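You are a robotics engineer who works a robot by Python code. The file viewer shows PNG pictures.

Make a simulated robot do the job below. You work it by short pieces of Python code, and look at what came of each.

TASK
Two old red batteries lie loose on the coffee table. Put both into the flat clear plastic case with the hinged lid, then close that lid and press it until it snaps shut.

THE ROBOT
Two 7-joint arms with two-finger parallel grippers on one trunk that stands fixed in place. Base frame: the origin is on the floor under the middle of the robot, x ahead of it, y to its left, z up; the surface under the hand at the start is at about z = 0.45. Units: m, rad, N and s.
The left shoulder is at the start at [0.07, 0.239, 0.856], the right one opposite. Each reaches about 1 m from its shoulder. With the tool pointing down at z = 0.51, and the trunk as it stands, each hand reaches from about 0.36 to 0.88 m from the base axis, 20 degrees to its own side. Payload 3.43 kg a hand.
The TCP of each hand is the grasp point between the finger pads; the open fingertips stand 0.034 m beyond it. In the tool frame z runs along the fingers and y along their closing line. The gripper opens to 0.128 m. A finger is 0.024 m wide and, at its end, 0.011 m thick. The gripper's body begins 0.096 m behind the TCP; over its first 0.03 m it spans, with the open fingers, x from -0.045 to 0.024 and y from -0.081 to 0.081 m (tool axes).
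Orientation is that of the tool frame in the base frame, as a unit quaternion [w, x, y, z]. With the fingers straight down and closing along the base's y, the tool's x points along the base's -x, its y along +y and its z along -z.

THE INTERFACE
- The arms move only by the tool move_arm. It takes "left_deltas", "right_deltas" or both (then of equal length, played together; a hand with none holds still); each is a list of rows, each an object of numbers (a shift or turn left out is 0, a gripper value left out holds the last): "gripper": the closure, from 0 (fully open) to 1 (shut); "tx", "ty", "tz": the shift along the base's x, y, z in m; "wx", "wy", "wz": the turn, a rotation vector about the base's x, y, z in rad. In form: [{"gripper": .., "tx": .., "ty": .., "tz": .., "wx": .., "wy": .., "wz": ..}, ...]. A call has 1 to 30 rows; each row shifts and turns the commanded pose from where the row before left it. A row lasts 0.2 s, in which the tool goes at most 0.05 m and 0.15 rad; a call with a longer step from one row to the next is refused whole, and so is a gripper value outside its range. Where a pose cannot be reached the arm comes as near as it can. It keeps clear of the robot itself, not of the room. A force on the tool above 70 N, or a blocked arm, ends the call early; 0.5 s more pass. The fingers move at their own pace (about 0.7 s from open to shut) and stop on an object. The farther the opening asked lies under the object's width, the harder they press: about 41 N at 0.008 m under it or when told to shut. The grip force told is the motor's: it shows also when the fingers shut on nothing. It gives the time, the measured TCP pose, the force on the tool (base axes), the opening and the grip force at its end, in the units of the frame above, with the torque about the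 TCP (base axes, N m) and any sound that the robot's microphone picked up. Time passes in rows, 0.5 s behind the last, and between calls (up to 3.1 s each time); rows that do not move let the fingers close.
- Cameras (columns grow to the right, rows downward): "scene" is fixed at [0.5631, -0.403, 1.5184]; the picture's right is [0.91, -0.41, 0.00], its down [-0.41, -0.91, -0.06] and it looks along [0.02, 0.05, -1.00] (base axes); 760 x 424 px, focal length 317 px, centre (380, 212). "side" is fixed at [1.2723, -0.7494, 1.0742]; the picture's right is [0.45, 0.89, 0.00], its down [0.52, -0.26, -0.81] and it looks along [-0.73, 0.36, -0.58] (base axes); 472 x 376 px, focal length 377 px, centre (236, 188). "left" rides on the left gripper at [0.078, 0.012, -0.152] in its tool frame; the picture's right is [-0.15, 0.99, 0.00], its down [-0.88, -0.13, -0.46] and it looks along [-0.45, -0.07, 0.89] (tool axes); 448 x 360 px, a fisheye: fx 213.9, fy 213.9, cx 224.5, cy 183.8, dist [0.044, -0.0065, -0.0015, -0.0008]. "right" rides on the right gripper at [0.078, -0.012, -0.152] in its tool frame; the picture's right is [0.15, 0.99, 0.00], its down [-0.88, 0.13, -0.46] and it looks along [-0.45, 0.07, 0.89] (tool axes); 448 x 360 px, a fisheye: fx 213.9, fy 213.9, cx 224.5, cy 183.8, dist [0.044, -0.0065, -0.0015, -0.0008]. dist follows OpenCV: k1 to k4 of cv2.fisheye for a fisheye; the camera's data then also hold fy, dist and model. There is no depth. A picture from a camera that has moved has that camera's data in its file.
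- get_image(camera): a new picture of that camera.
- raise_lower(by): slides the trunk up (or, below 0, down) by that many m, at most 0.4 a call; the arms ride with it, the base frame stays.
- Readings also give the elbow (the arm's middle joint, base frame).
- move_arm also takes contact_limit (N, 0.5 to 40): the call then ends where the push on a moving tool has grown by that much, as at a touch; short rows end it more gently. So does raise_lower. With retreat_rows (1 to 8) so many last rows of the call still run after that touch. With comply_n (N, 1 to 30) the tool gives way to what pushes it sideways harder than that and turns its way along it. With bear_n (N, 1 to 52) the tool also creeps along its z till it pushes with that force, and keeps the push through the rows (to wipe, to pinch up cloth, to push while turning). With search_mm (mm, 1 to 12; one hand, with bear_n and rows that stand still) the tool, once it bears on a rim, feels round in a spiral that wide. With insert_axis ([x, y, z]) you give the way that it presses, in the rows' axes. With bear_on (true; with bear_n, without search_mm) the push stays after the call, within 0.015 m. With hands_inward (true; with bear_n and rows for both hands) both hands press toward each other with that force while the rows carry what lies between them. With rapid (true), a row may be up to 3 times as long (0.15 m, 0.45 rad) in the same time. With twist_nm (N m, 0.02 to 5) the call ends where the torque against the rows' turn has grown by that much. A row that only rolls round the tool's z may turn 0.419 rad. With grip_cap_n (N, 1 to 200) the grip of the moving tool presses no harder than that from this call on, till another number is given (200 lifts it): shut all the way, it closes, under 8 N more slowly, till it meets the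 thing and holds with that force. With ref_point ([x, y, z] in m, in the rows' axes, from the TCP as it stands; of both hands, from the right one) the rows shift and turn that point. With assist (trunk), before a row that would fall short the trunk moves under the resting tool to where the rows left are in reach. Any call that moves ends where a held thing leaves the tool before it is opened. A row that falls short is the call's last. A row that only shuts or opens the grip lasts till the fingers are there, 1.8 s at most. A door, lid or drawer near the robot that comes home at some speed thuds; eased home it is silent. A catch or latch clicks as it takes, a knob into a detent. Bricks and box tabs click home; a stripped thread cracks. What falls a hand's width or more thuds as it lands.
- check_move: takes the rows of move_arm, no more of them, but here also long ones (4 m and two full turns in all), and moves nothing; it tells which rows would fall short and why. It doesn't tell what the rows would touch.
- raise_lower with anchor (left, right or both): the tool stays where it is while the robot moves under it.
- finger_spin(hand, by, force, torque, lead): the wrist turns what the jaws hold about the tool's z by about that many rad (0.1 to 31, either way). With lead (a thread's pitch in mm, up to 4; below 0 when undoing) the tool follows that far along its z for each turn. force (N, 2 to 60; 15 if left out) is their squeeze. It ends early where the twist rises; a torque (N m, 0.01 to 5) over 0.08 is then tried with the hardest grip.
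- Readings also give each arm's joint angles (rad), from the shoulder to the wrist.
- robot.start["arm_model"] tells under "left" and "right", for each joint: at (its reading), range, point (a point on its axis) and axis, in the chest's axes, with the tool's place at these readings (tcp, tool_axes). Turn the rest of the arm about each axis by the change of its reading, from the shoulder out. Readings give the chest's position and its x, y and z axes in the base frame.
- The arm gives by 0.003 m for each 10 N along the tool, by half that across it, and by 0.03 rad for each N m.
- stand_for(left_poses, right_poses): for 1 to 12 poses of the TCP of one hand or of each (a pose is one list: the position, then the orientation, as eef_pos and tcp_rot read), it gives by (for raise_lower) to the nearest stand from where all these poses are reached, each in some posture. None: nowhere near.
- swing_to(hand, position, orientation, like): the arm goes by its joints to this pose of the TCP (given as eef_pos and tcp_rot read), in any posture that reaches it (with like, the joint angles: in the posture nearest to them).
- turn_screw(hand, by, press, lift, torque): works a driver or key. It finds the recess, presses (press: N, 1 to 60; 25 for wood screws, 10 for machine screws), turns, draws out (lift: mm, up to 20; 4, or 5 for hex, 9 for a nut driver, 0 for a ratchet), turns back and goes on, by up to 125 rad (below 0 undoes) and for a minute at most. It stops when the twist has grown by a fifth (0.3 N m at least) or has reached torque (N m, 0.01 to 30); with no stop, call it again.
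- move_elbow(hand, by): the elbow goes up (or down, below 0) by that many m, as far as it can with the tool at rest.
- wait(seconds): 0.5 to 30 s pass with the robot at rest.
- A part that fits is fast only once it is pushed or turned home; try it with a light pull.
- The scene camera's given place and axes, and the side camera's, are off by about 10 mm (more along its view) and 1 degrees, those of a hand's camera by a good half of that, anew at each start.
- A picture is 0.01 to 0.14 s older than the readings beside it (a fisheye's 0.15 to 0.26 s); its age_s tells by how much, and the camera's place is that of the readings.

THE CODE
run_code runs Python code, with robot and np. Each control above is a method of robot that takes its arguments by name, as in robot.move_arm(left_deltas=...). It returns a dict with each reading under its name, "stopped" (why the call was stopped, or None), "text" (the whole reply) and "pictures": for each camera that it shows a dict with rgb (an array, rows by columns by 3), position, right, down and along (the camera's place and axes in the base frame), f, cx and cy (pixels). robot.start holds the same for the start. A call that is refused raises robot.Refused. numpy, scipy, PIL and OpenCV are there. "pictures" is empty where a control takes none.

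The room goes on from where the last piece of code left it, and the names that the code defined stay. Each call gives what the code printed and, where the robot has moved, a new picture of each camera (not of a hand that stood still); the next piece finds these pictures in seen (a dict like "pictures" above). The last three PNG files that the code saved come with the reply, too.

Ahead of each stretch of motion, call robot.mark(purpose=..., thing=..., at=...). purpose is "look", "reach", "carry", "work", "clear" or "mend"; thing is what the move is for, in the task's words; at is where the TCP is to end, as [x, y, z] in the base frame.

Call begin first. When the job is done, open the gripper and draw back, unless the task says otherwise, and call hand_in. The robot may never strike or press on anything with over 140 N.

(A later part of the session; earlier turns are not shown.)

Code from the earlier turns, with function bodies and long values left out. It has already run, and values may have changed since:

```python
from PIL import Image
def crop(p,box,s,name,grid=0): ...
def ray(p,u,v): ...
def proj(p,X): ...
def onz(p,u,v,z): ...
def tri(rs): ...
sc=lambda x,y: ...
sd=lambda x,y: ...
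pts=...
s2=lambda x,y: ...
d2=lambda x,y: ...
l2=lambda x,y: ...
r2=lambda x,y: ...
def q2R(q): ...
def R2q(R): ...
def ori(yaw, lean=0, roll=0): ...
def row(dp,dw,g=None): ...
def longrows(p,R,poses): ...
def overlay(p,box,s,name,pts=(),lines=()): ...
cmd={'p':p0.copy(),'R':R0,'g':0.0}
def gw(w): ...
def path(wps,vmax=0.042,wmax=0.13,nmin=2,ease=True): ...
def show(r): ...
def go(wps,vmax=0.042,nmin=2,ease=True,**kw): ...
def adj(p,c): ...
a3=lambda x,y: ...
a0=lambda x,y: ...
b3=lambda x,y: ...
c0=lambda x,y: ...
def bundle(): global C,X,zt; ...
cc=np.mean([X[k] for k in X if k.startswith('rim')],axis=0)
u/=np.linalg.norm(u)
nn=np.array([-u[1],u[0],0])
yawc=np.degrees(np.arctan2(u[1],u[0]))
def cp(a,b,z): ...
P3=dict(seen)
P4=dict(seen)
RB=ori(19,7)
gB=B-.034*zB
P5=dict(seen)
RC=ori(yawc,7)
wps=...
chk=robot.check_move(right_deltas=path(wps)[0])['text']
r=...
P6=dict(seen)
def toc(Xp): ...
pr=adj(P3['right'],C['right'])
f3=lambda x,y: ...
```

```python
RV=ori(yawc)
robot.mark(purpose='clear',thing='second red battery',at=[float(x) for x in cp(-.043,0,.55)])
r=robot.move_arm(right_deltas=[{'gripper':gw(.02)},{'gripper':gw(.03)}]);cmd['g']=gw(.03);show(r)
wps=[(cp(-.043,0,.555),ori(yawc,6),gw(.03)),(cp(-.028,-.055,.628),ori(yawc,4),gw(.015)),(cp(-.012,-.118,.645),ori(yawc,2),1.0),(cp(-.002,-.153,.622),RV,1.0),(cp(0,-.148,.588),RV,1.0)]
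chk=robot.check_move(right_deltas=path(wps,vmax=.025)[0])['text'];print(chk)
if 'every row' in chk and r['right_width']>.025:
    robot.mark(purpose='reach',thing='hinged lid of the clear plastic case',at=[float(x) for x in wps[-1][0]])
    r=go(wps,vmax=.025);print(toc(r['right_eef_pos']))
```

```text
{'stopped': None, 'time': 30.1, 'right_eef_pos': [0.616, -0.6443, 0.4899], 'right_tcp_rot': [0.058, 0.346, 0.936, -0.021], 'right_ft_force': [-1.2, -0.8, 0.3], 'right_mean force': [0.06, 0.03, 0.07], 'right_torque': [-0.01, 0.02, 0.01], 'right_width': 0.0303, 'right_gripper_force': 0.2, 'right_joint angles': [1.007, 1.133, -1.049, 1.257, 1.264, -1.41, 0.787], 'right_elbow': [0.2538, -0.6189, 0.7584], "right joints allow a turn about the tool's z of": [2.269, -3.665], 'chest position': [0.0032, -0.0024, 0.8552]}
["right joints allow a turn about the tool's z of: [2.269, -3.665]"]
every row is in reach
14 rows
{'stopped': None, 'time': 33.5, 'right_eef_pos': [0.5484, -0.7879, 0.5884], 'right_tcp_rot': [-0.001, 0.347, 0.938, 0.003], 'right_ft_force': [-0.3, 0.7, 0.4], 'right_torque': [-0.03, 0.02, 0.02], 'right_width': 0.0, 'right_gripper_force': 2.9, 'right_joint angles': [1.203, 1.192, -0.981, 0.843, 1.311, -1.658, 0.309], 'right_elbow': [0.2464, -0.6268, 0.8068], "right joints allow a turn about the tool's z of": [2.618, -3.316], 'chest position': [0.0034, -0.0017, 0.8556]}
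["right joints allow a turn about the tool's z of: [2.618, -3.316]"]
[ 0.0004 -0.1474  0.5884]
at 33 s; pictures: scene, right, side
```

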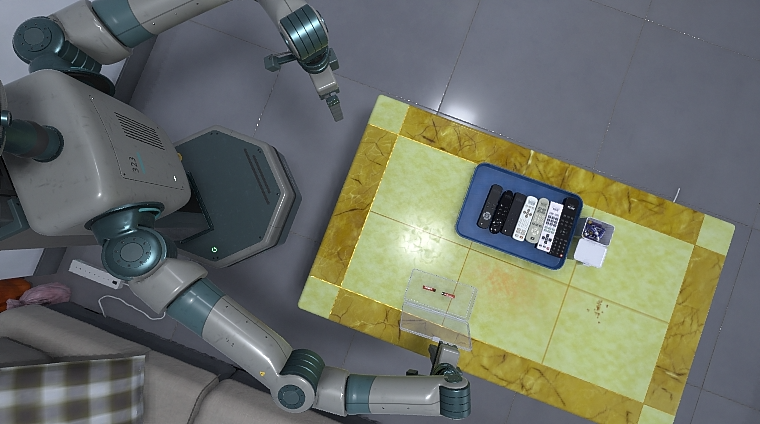

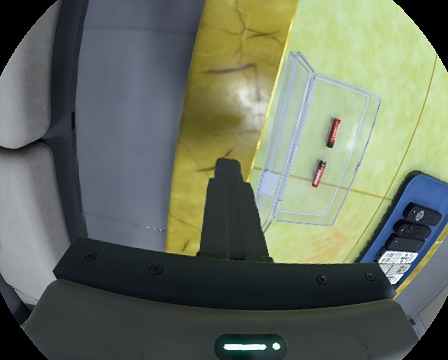

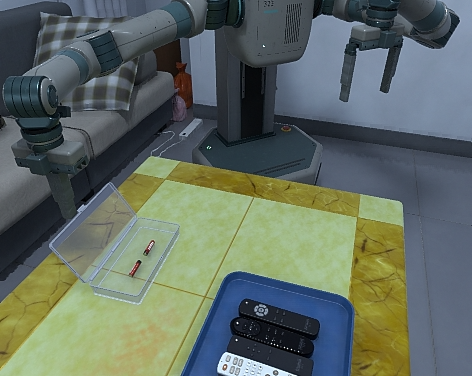

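```python
P7=dict(seen)
robot.mark(purpose='work',thing='hinged lid of the clear plastic case',at=[float(x) for x in cp(0,.04,.52)])
r=go([(cp(0,-.131,.589),RV,None),(cp(0,-.104,.600),RV,None),(cp(0,-.085,.605),RV,None)],vmax=.011)
print(toc(r['right_eef_pos']))
pi=robot.get_image(camera='right')['pictures']['right']
overlay(adj(pi,C['right']),(170,30,400,260),4,'a.png',[X[k] for k in pts if k.startswith('rim')])
```

```text
7 rows
{'stopped': None, 'time': 35.2, 'right_eef_pos': [0.5895, -0.7418, 0.6069], 'right_tcp_rot': [0.0, 0.347, 0.938, 0.002], 'right_ft_force': [0.2, -0.2, 0.3], 'right_torque': [0.0, 0.05, 0.02], 'right_width': 0.0, 'right_gripper_force': 3.3, 'right_joint angles': [1.276, 1.131, -1.03, 0.897, 1.304, -1.698, 0.424], 'right_elbow': [0.2728, -0.6155, 0.8106], "right joints allow a turn about the tool's z of": [2.618, -3.316], 'chest position': [0.0031, -0.0024, 0.8562]}
["right joints allow a turn about the tool's z of: [2.618, -3.316]"]
[ 0.0013 -0.0856  0.6069]
at 35 s; pictures: scene, right, side, a.png
```

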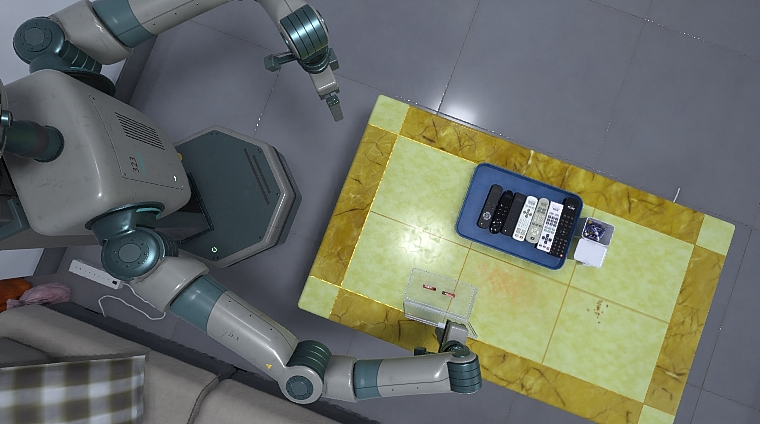

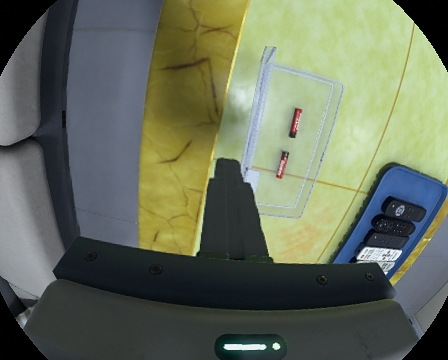

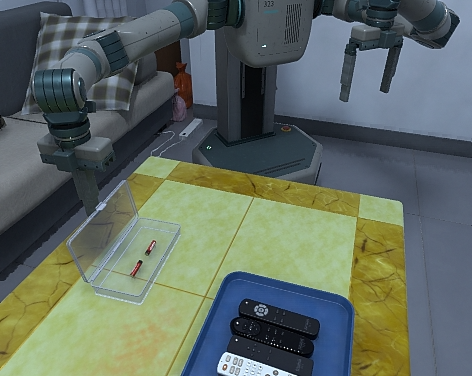

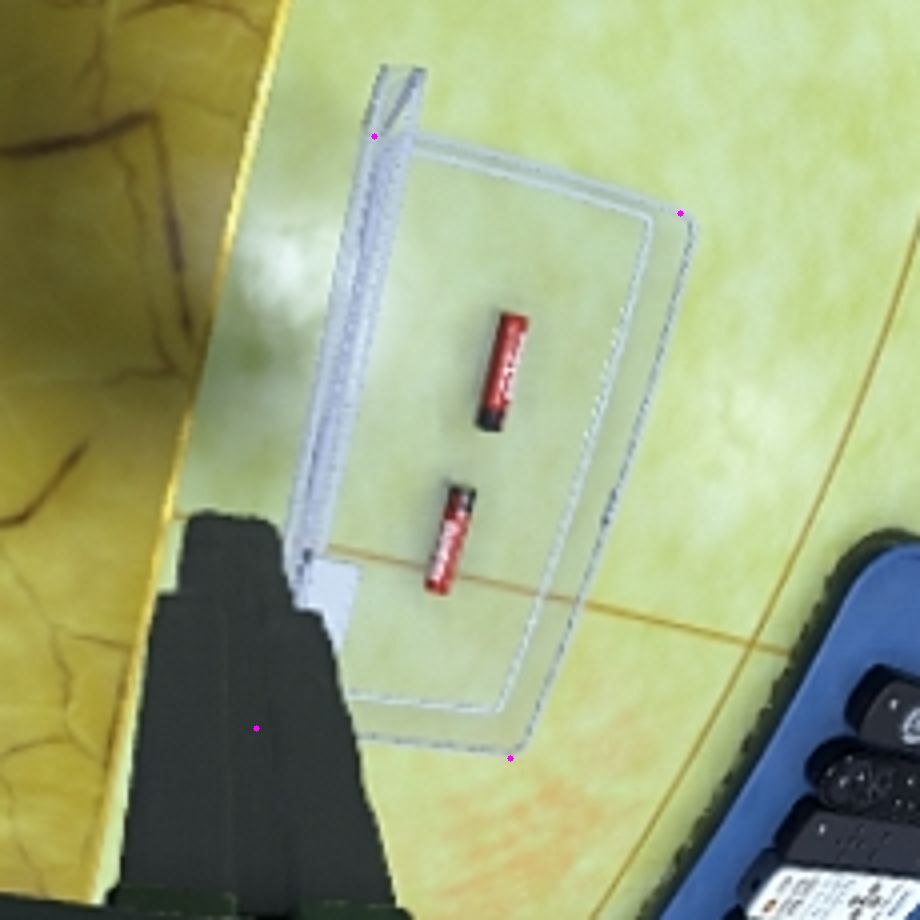

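```python
P8=dict(seen)
pr=adj(pi,C['right'])
for uv in [(695,235),(610,505),(530,735)]: print(toc(onz(pr,170+uv[0]/4,30+uv[1]/4,.479)))
o=.003
wps=[(cp(0,-.072+o,.605),RV,None),(cp(0,-.051+o,.6035),RV,None),(cp(0,-.0276+o,.596),RV,None),(cp(0,-.005+o,.585),RV,None),(cp(0,.015+o,.568),RV,None),(cp(0,.031+o,.546),RV,None)]
r=go(wps,vmax=.013);print(toc(r['right_eef_pos']))
pi=robot.get_image(camera='right')['pictures']['right'];ps=robot.get_image(camera='side')['pictures']['side']
overlay(adj(pi,C['right']),(80,20,310,260),4,'a.png',[X[k] for k in pts if k.startswith('rim')])
overlay(adj(ps,C['side']),(80,195,200,315),8,'b.png',[X[k] for k in pts if k.startswith('rim')])
```

```text
[-0.1055  0.0617  0.479 ]
[-0.0039  0.0582  0.479 ]
[0.0981 0.0592 0.479 ]
12 rows
{'stopped': None, 'time': 38.8, 'right_eef_pos': [0.6681, -0.6499, 0.5463], 'right_tcp_rot': [0.0, 0.347, 0.938, 0.002], 'right_ft_force': [-0.1, -0.8, 0.8], 'right_torque': [-0.03, -0.01, 0.0], 'right_width': 0.0, 'right_gripper_force': 3.3, 'right_joint angles': [1.225, 0.937, -1.026, 0.85, 1.248, -1.625, 0.557], 'right_elbow': [0.3321, -0.568, 0.7789], "right joints allow a turn about the tool's z of": [2.443, -3.491], 'chest position': [0.0033, -0.0022, 0.8562]}
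["right joints allow a turn about the tool's z of: [2.443, -3.491]"]
[0.0006 0.0353 0.5463]
at 39 s; pictures: scene, right, side, a.png, b.png
```

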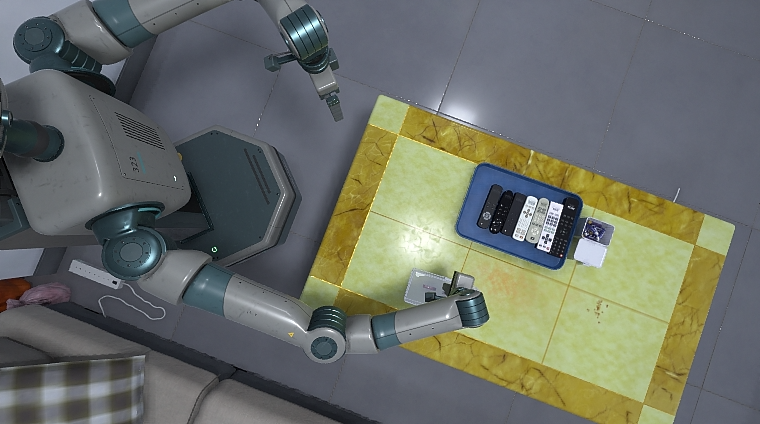

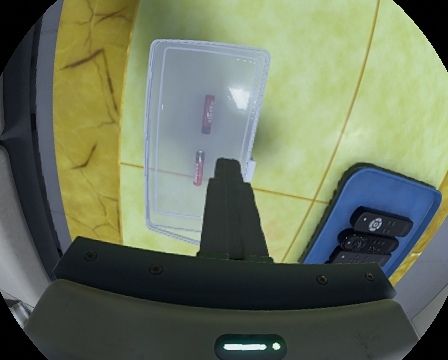

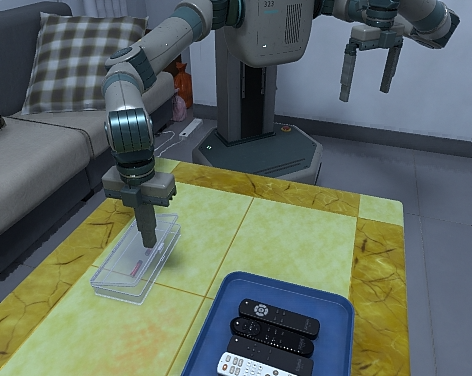

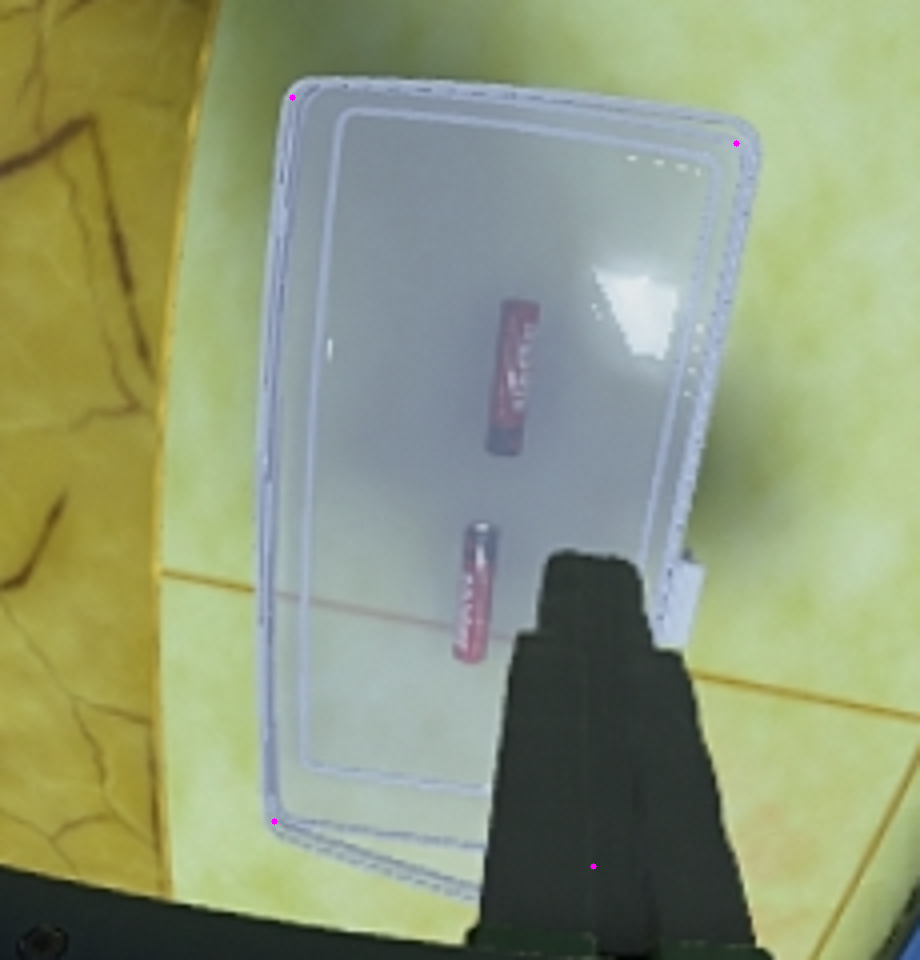

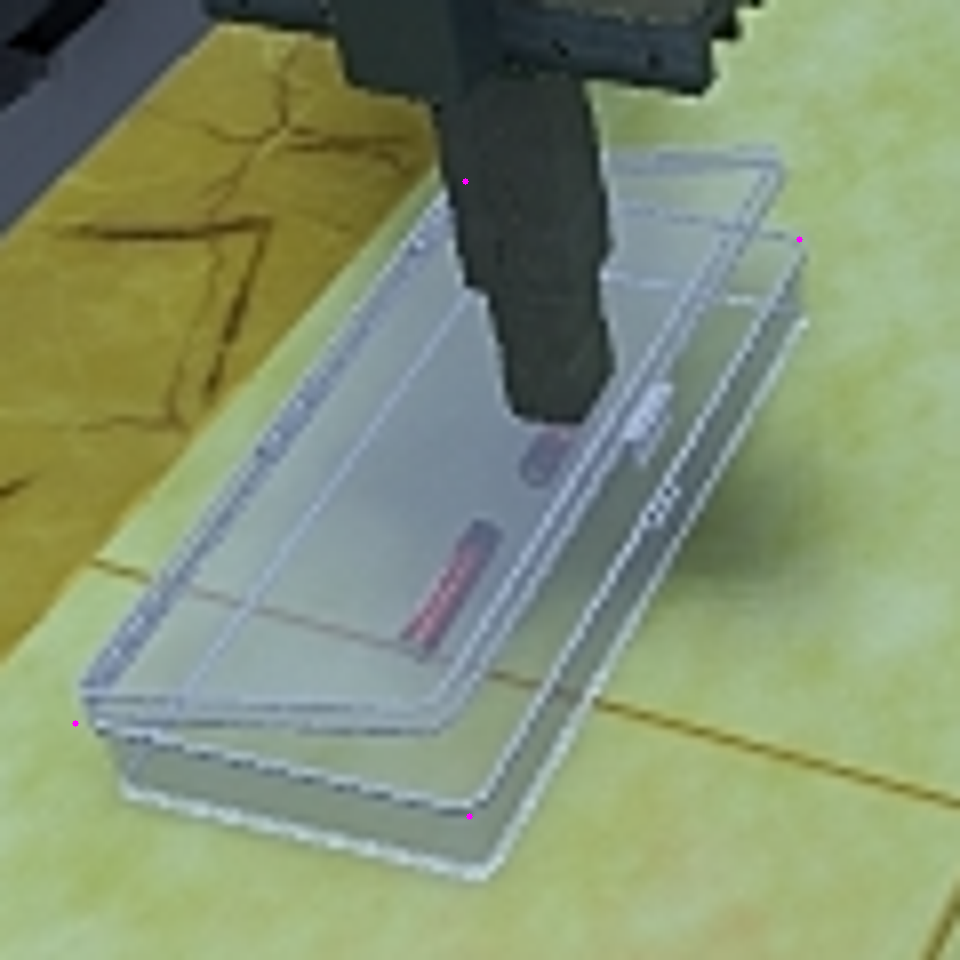

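```python
rows,(p_,R_,g_)=path([(cp(0,.039,.526),RV,None)],vmax=.006,ease=False)
rows+= [row([0,0,-.0015],[0,0,0]) for _ in range(9)]
r=robot.move_arm(right_deltas=rows,contact_limit=18);show(r);print(toc(r['right_eef_pos']))
cmd['p']=np.array(r['right_eef_pos']) if r['stopped'] else cp(0,.039,.5125)
pi=robot.get_image(camera='right')['pictures']['right'];ps=robot.get_image(camera='side')['pictures']['side']
crop(pi,(80,0,320,260),4,'a.png');crop(ps,(80,195,200,315),8,'b.png')
```

```text
{'stopped': None, 'time': 41.9, 'right_eef_pos': [0.6702, -0.647, 0.5207], 'right_tcp_rot': [0.0, 0.349, 0.937, 0.003], 'right_ft_force': [-2.3, -0.2, 17.2], 'right_torque': [0.07, 0.12, 0.01], 'right_width': 0.0, 'right_gripper_force': 3.1, 'right_joint angles': [1.19, 0.911, -1.018, 0.812, 1.241, -1.58, 0.543], 'right_elbow': [0.3392, -0.5609, 0.7671], "right joints allow a turn about the tool's z of": [2.443, -3.491], 'chest position': [0.0017, -0.0006, 0.8559]}
["right joints allow a turn about the tool's z of: [2.443, -3.491]", 'heard: click']
[0.0003 0.0389 0.5207]
at 42 s; pictures: scene, right, side, a.png, b.png
```

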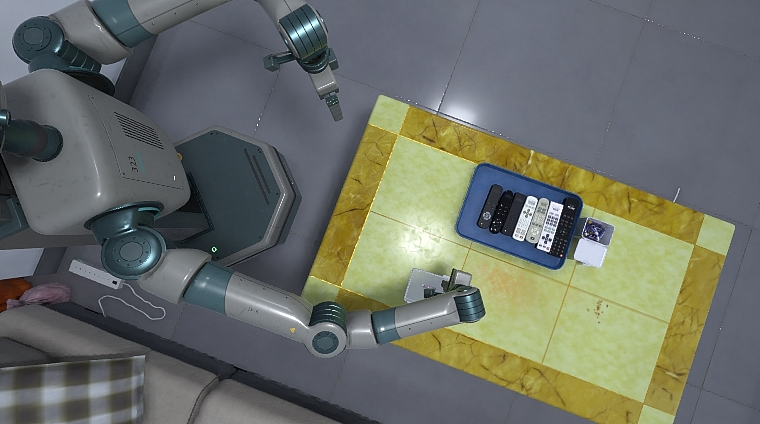

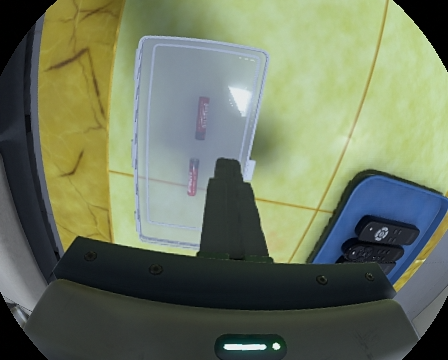

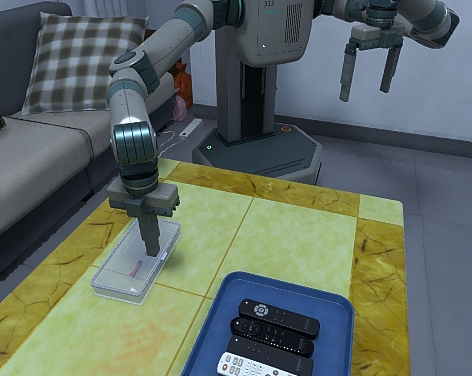

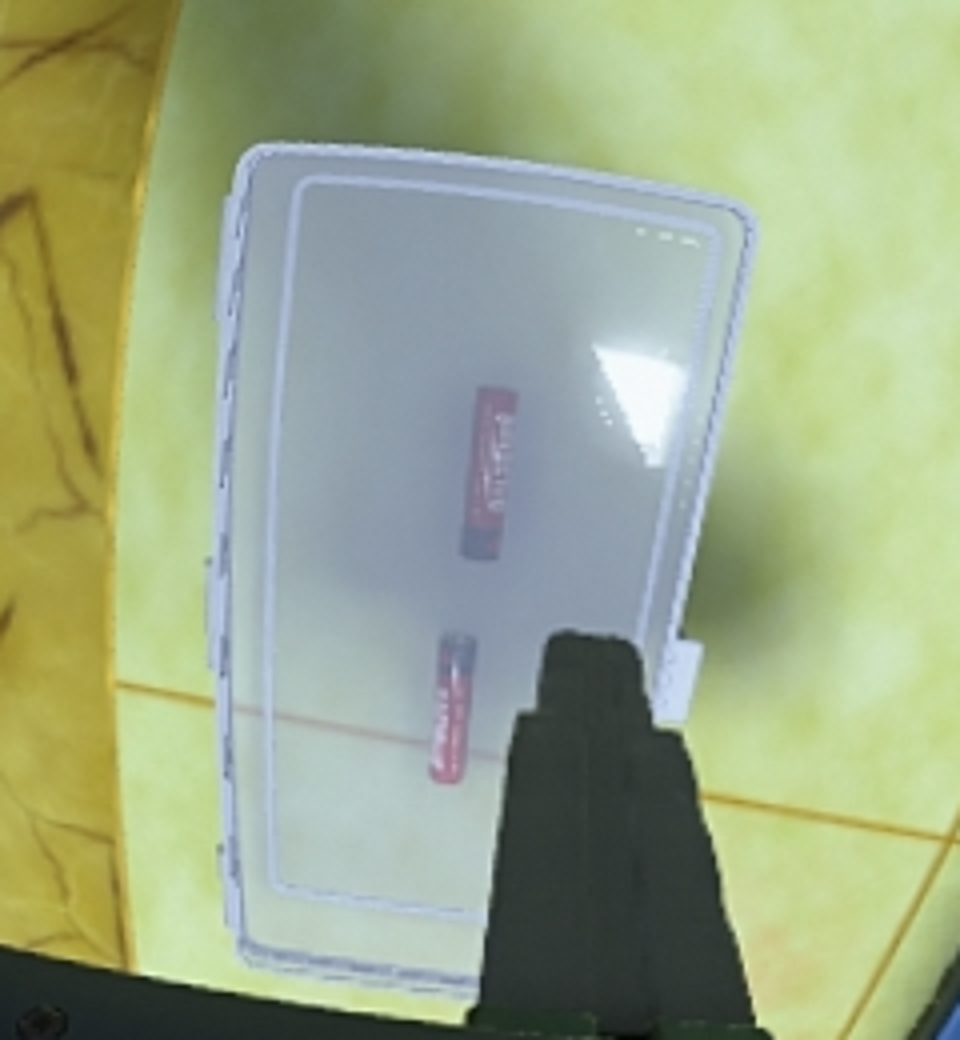

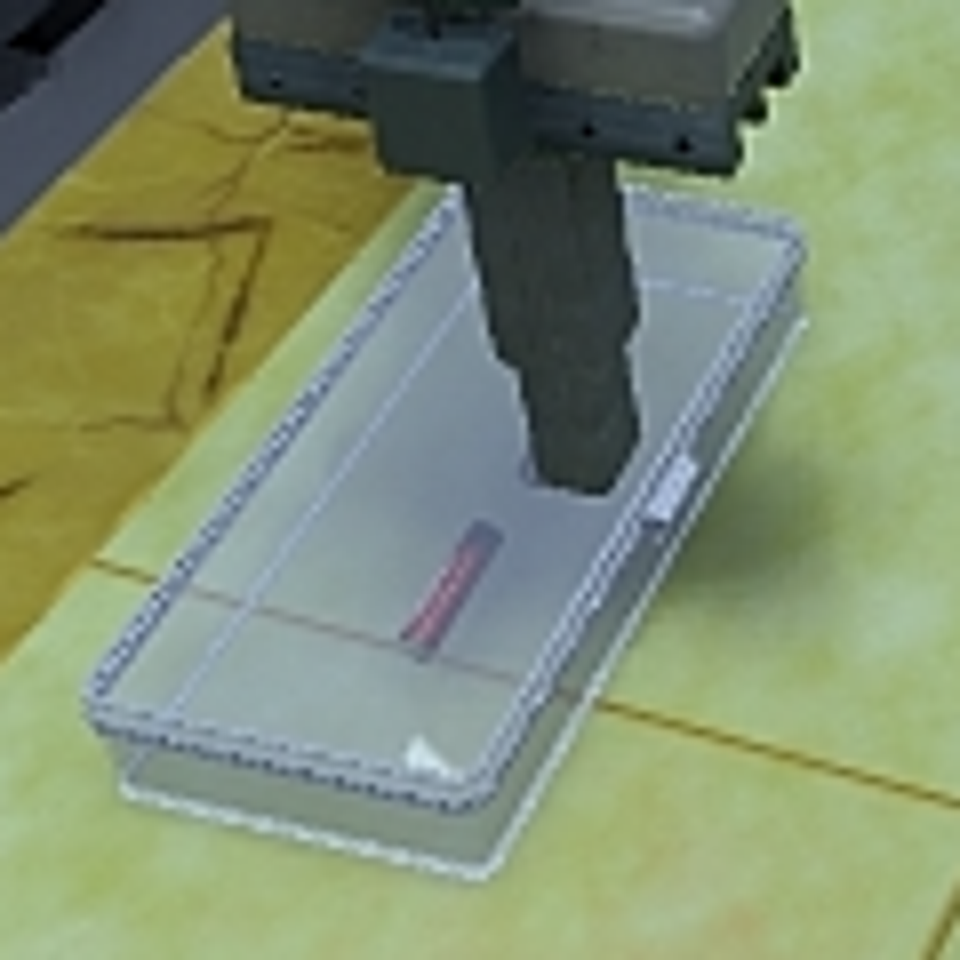

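```python
ps_pressed=ps
robot.mark(purpose='clear',thing='hinged lid of the clear plastic case',at=[float(x) for x in cp(-.09,.045,.68)])
r=go([(cp(0,.039,.56),RV,1.0),(cp(-.09,.045,.68),RV,0.0)],vmax=.035)
pi=robot.get_image(camera='right')['pictures']['right'];ps=robot.get_image(camera='side')['pictures']['side']
crop(pi,(130,90,290,260),6,'a.png');crop(ps,(80,195,200,315),8,'b.png')
A=np.hstack([np.asarray(q['rgb'])[245:312,85:180] for q in (ps_pressed,ps)]).astype(np.uint8)
Image.fromarray(A).resize((A.shape[1]*8,A.shape[0]*8),Image.BICUBIC).save('c.png')
```

```text
7 rows
{'stopped': None, 'time': 43.8, 'right_eef_pos': [0.6064, -0.5832, 0.6799], 'right_tcp_rot': [-0.001, 0.348, 0.937, 0.0], 'right_ft_force': [0.9, 0.7, 0.5], 'right_torque': [-0.02, 0.0, 0.02], 'right_width': 0.1281, 'right_gripper_force': 0.0, 'right_joint angles': [1.323, 1.115, -0.997, 1.372, 1.384, -1.887, 0.904], 'right_elbow': [0.2807, -0.6149, 0.819], "right joints allow a turn about the tool's z of": [2.094, -3.84], 'chest position': [0.0042, -0.0021, 0.8558]}
["right joints allow a turn about the tool's z of: [2.094, -3.84]"]
at 44 s; pictures: scene, right, side, a.png, b.png, c.png
```

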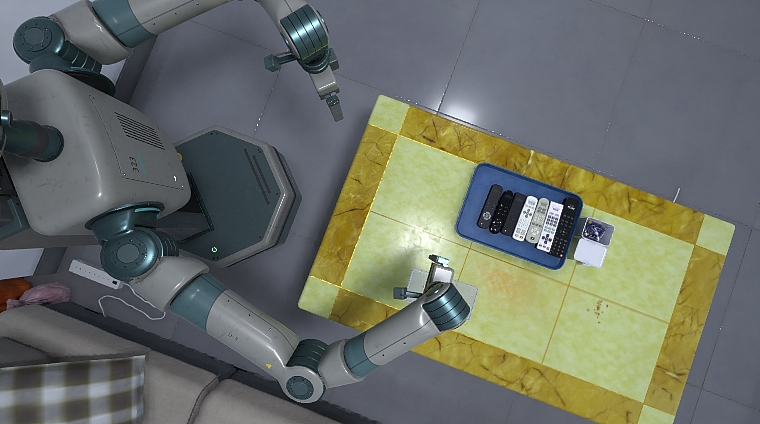

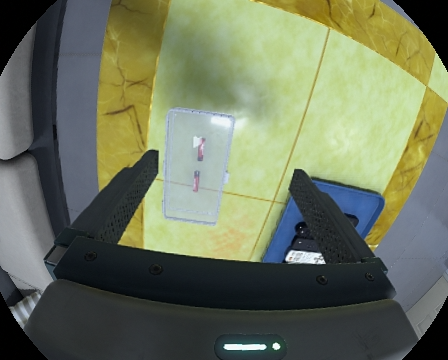

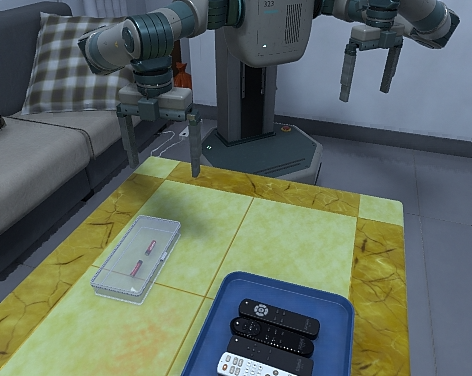

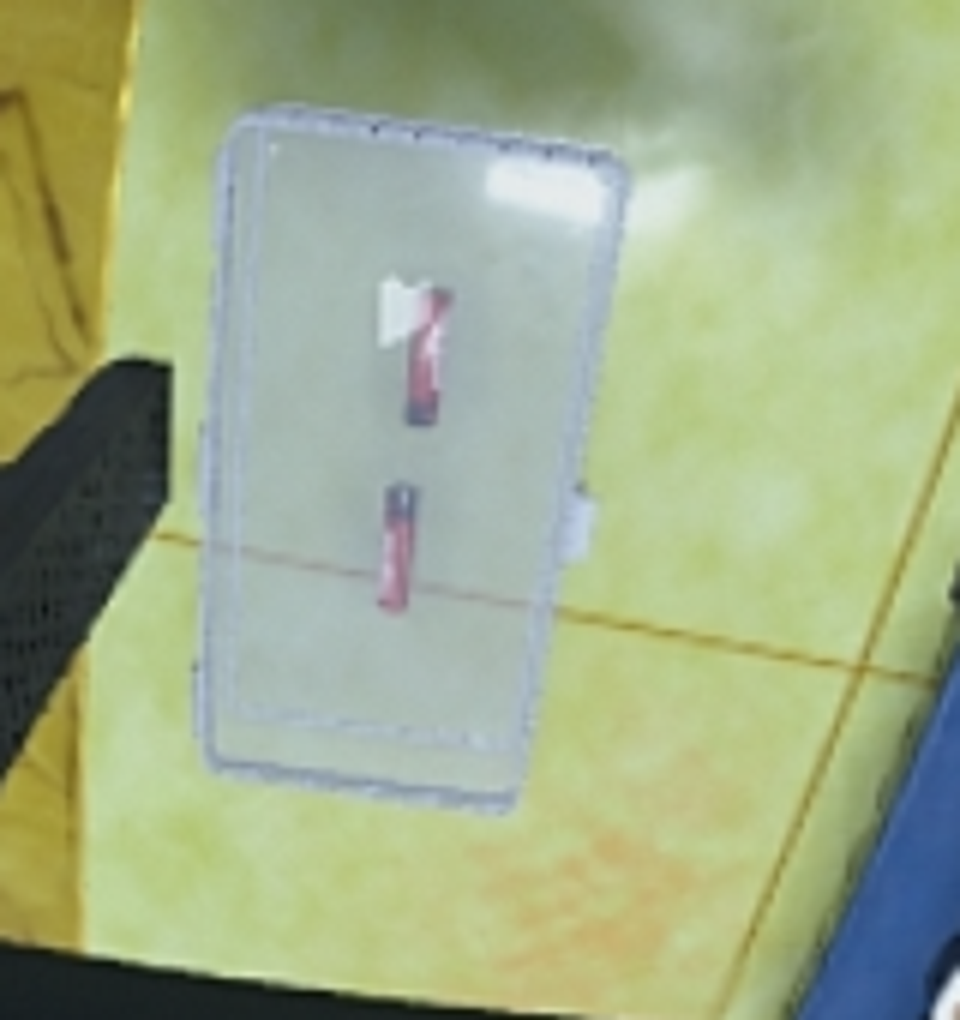

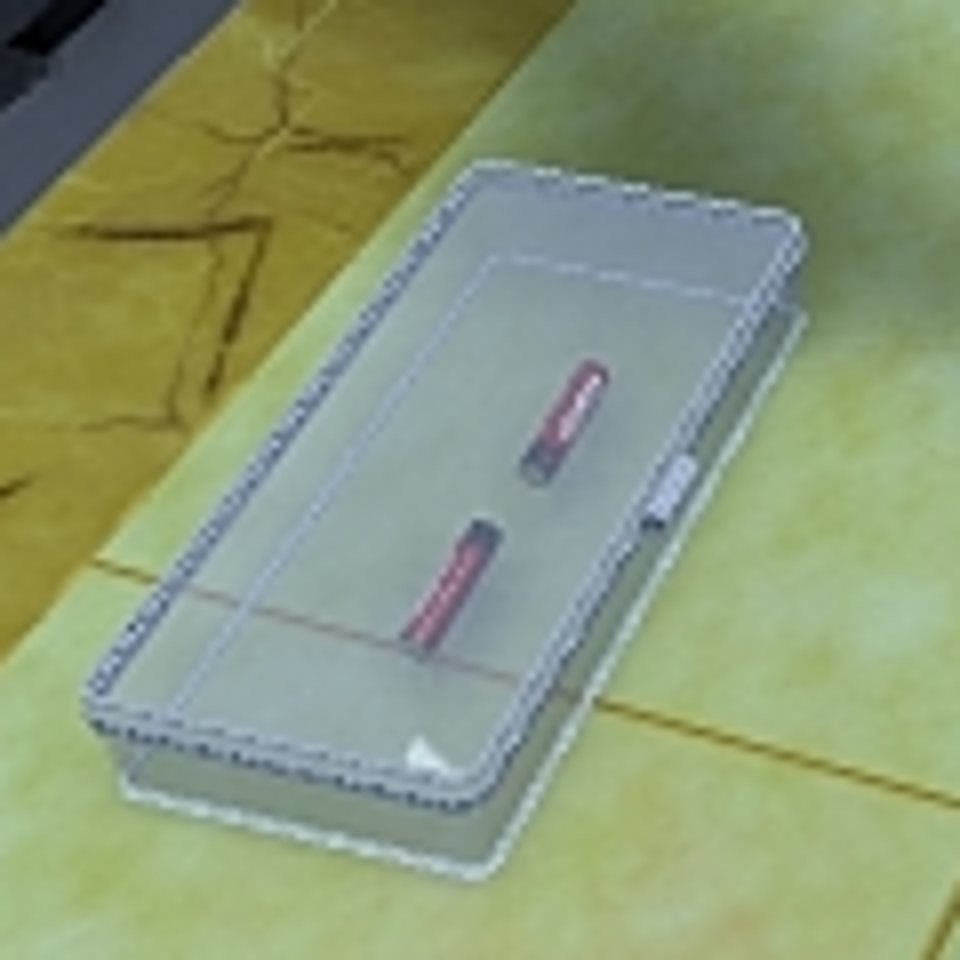

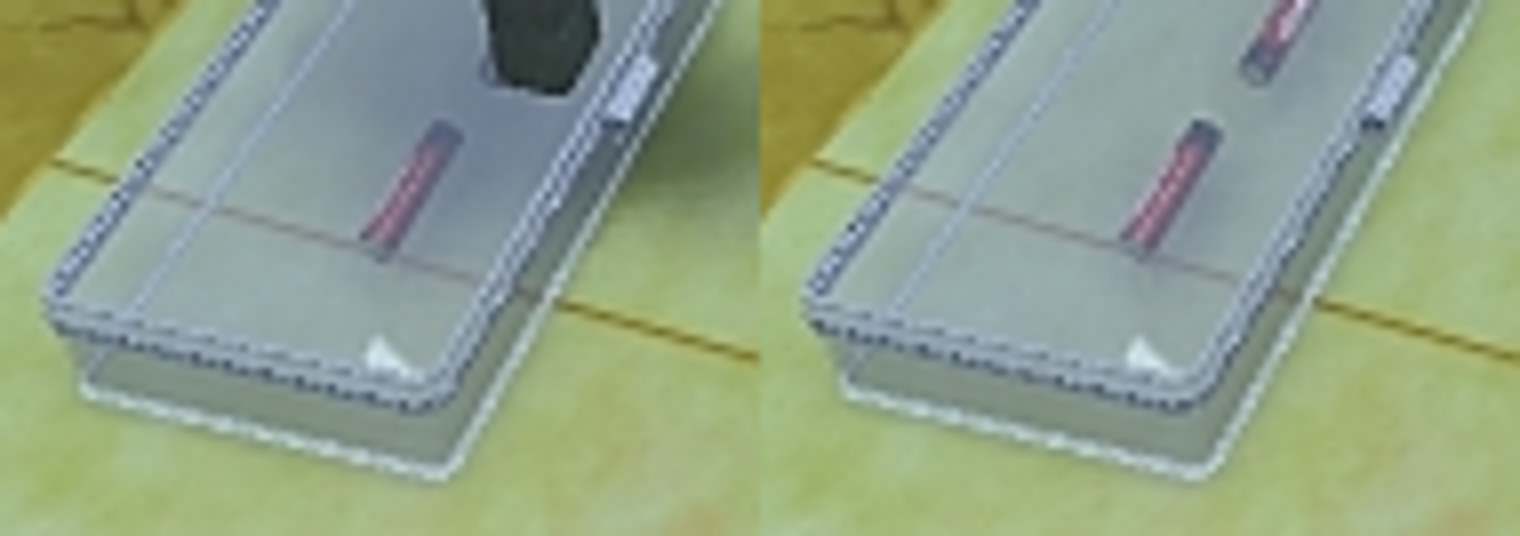

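Request:
hand_in()

```text
Handed in.
```

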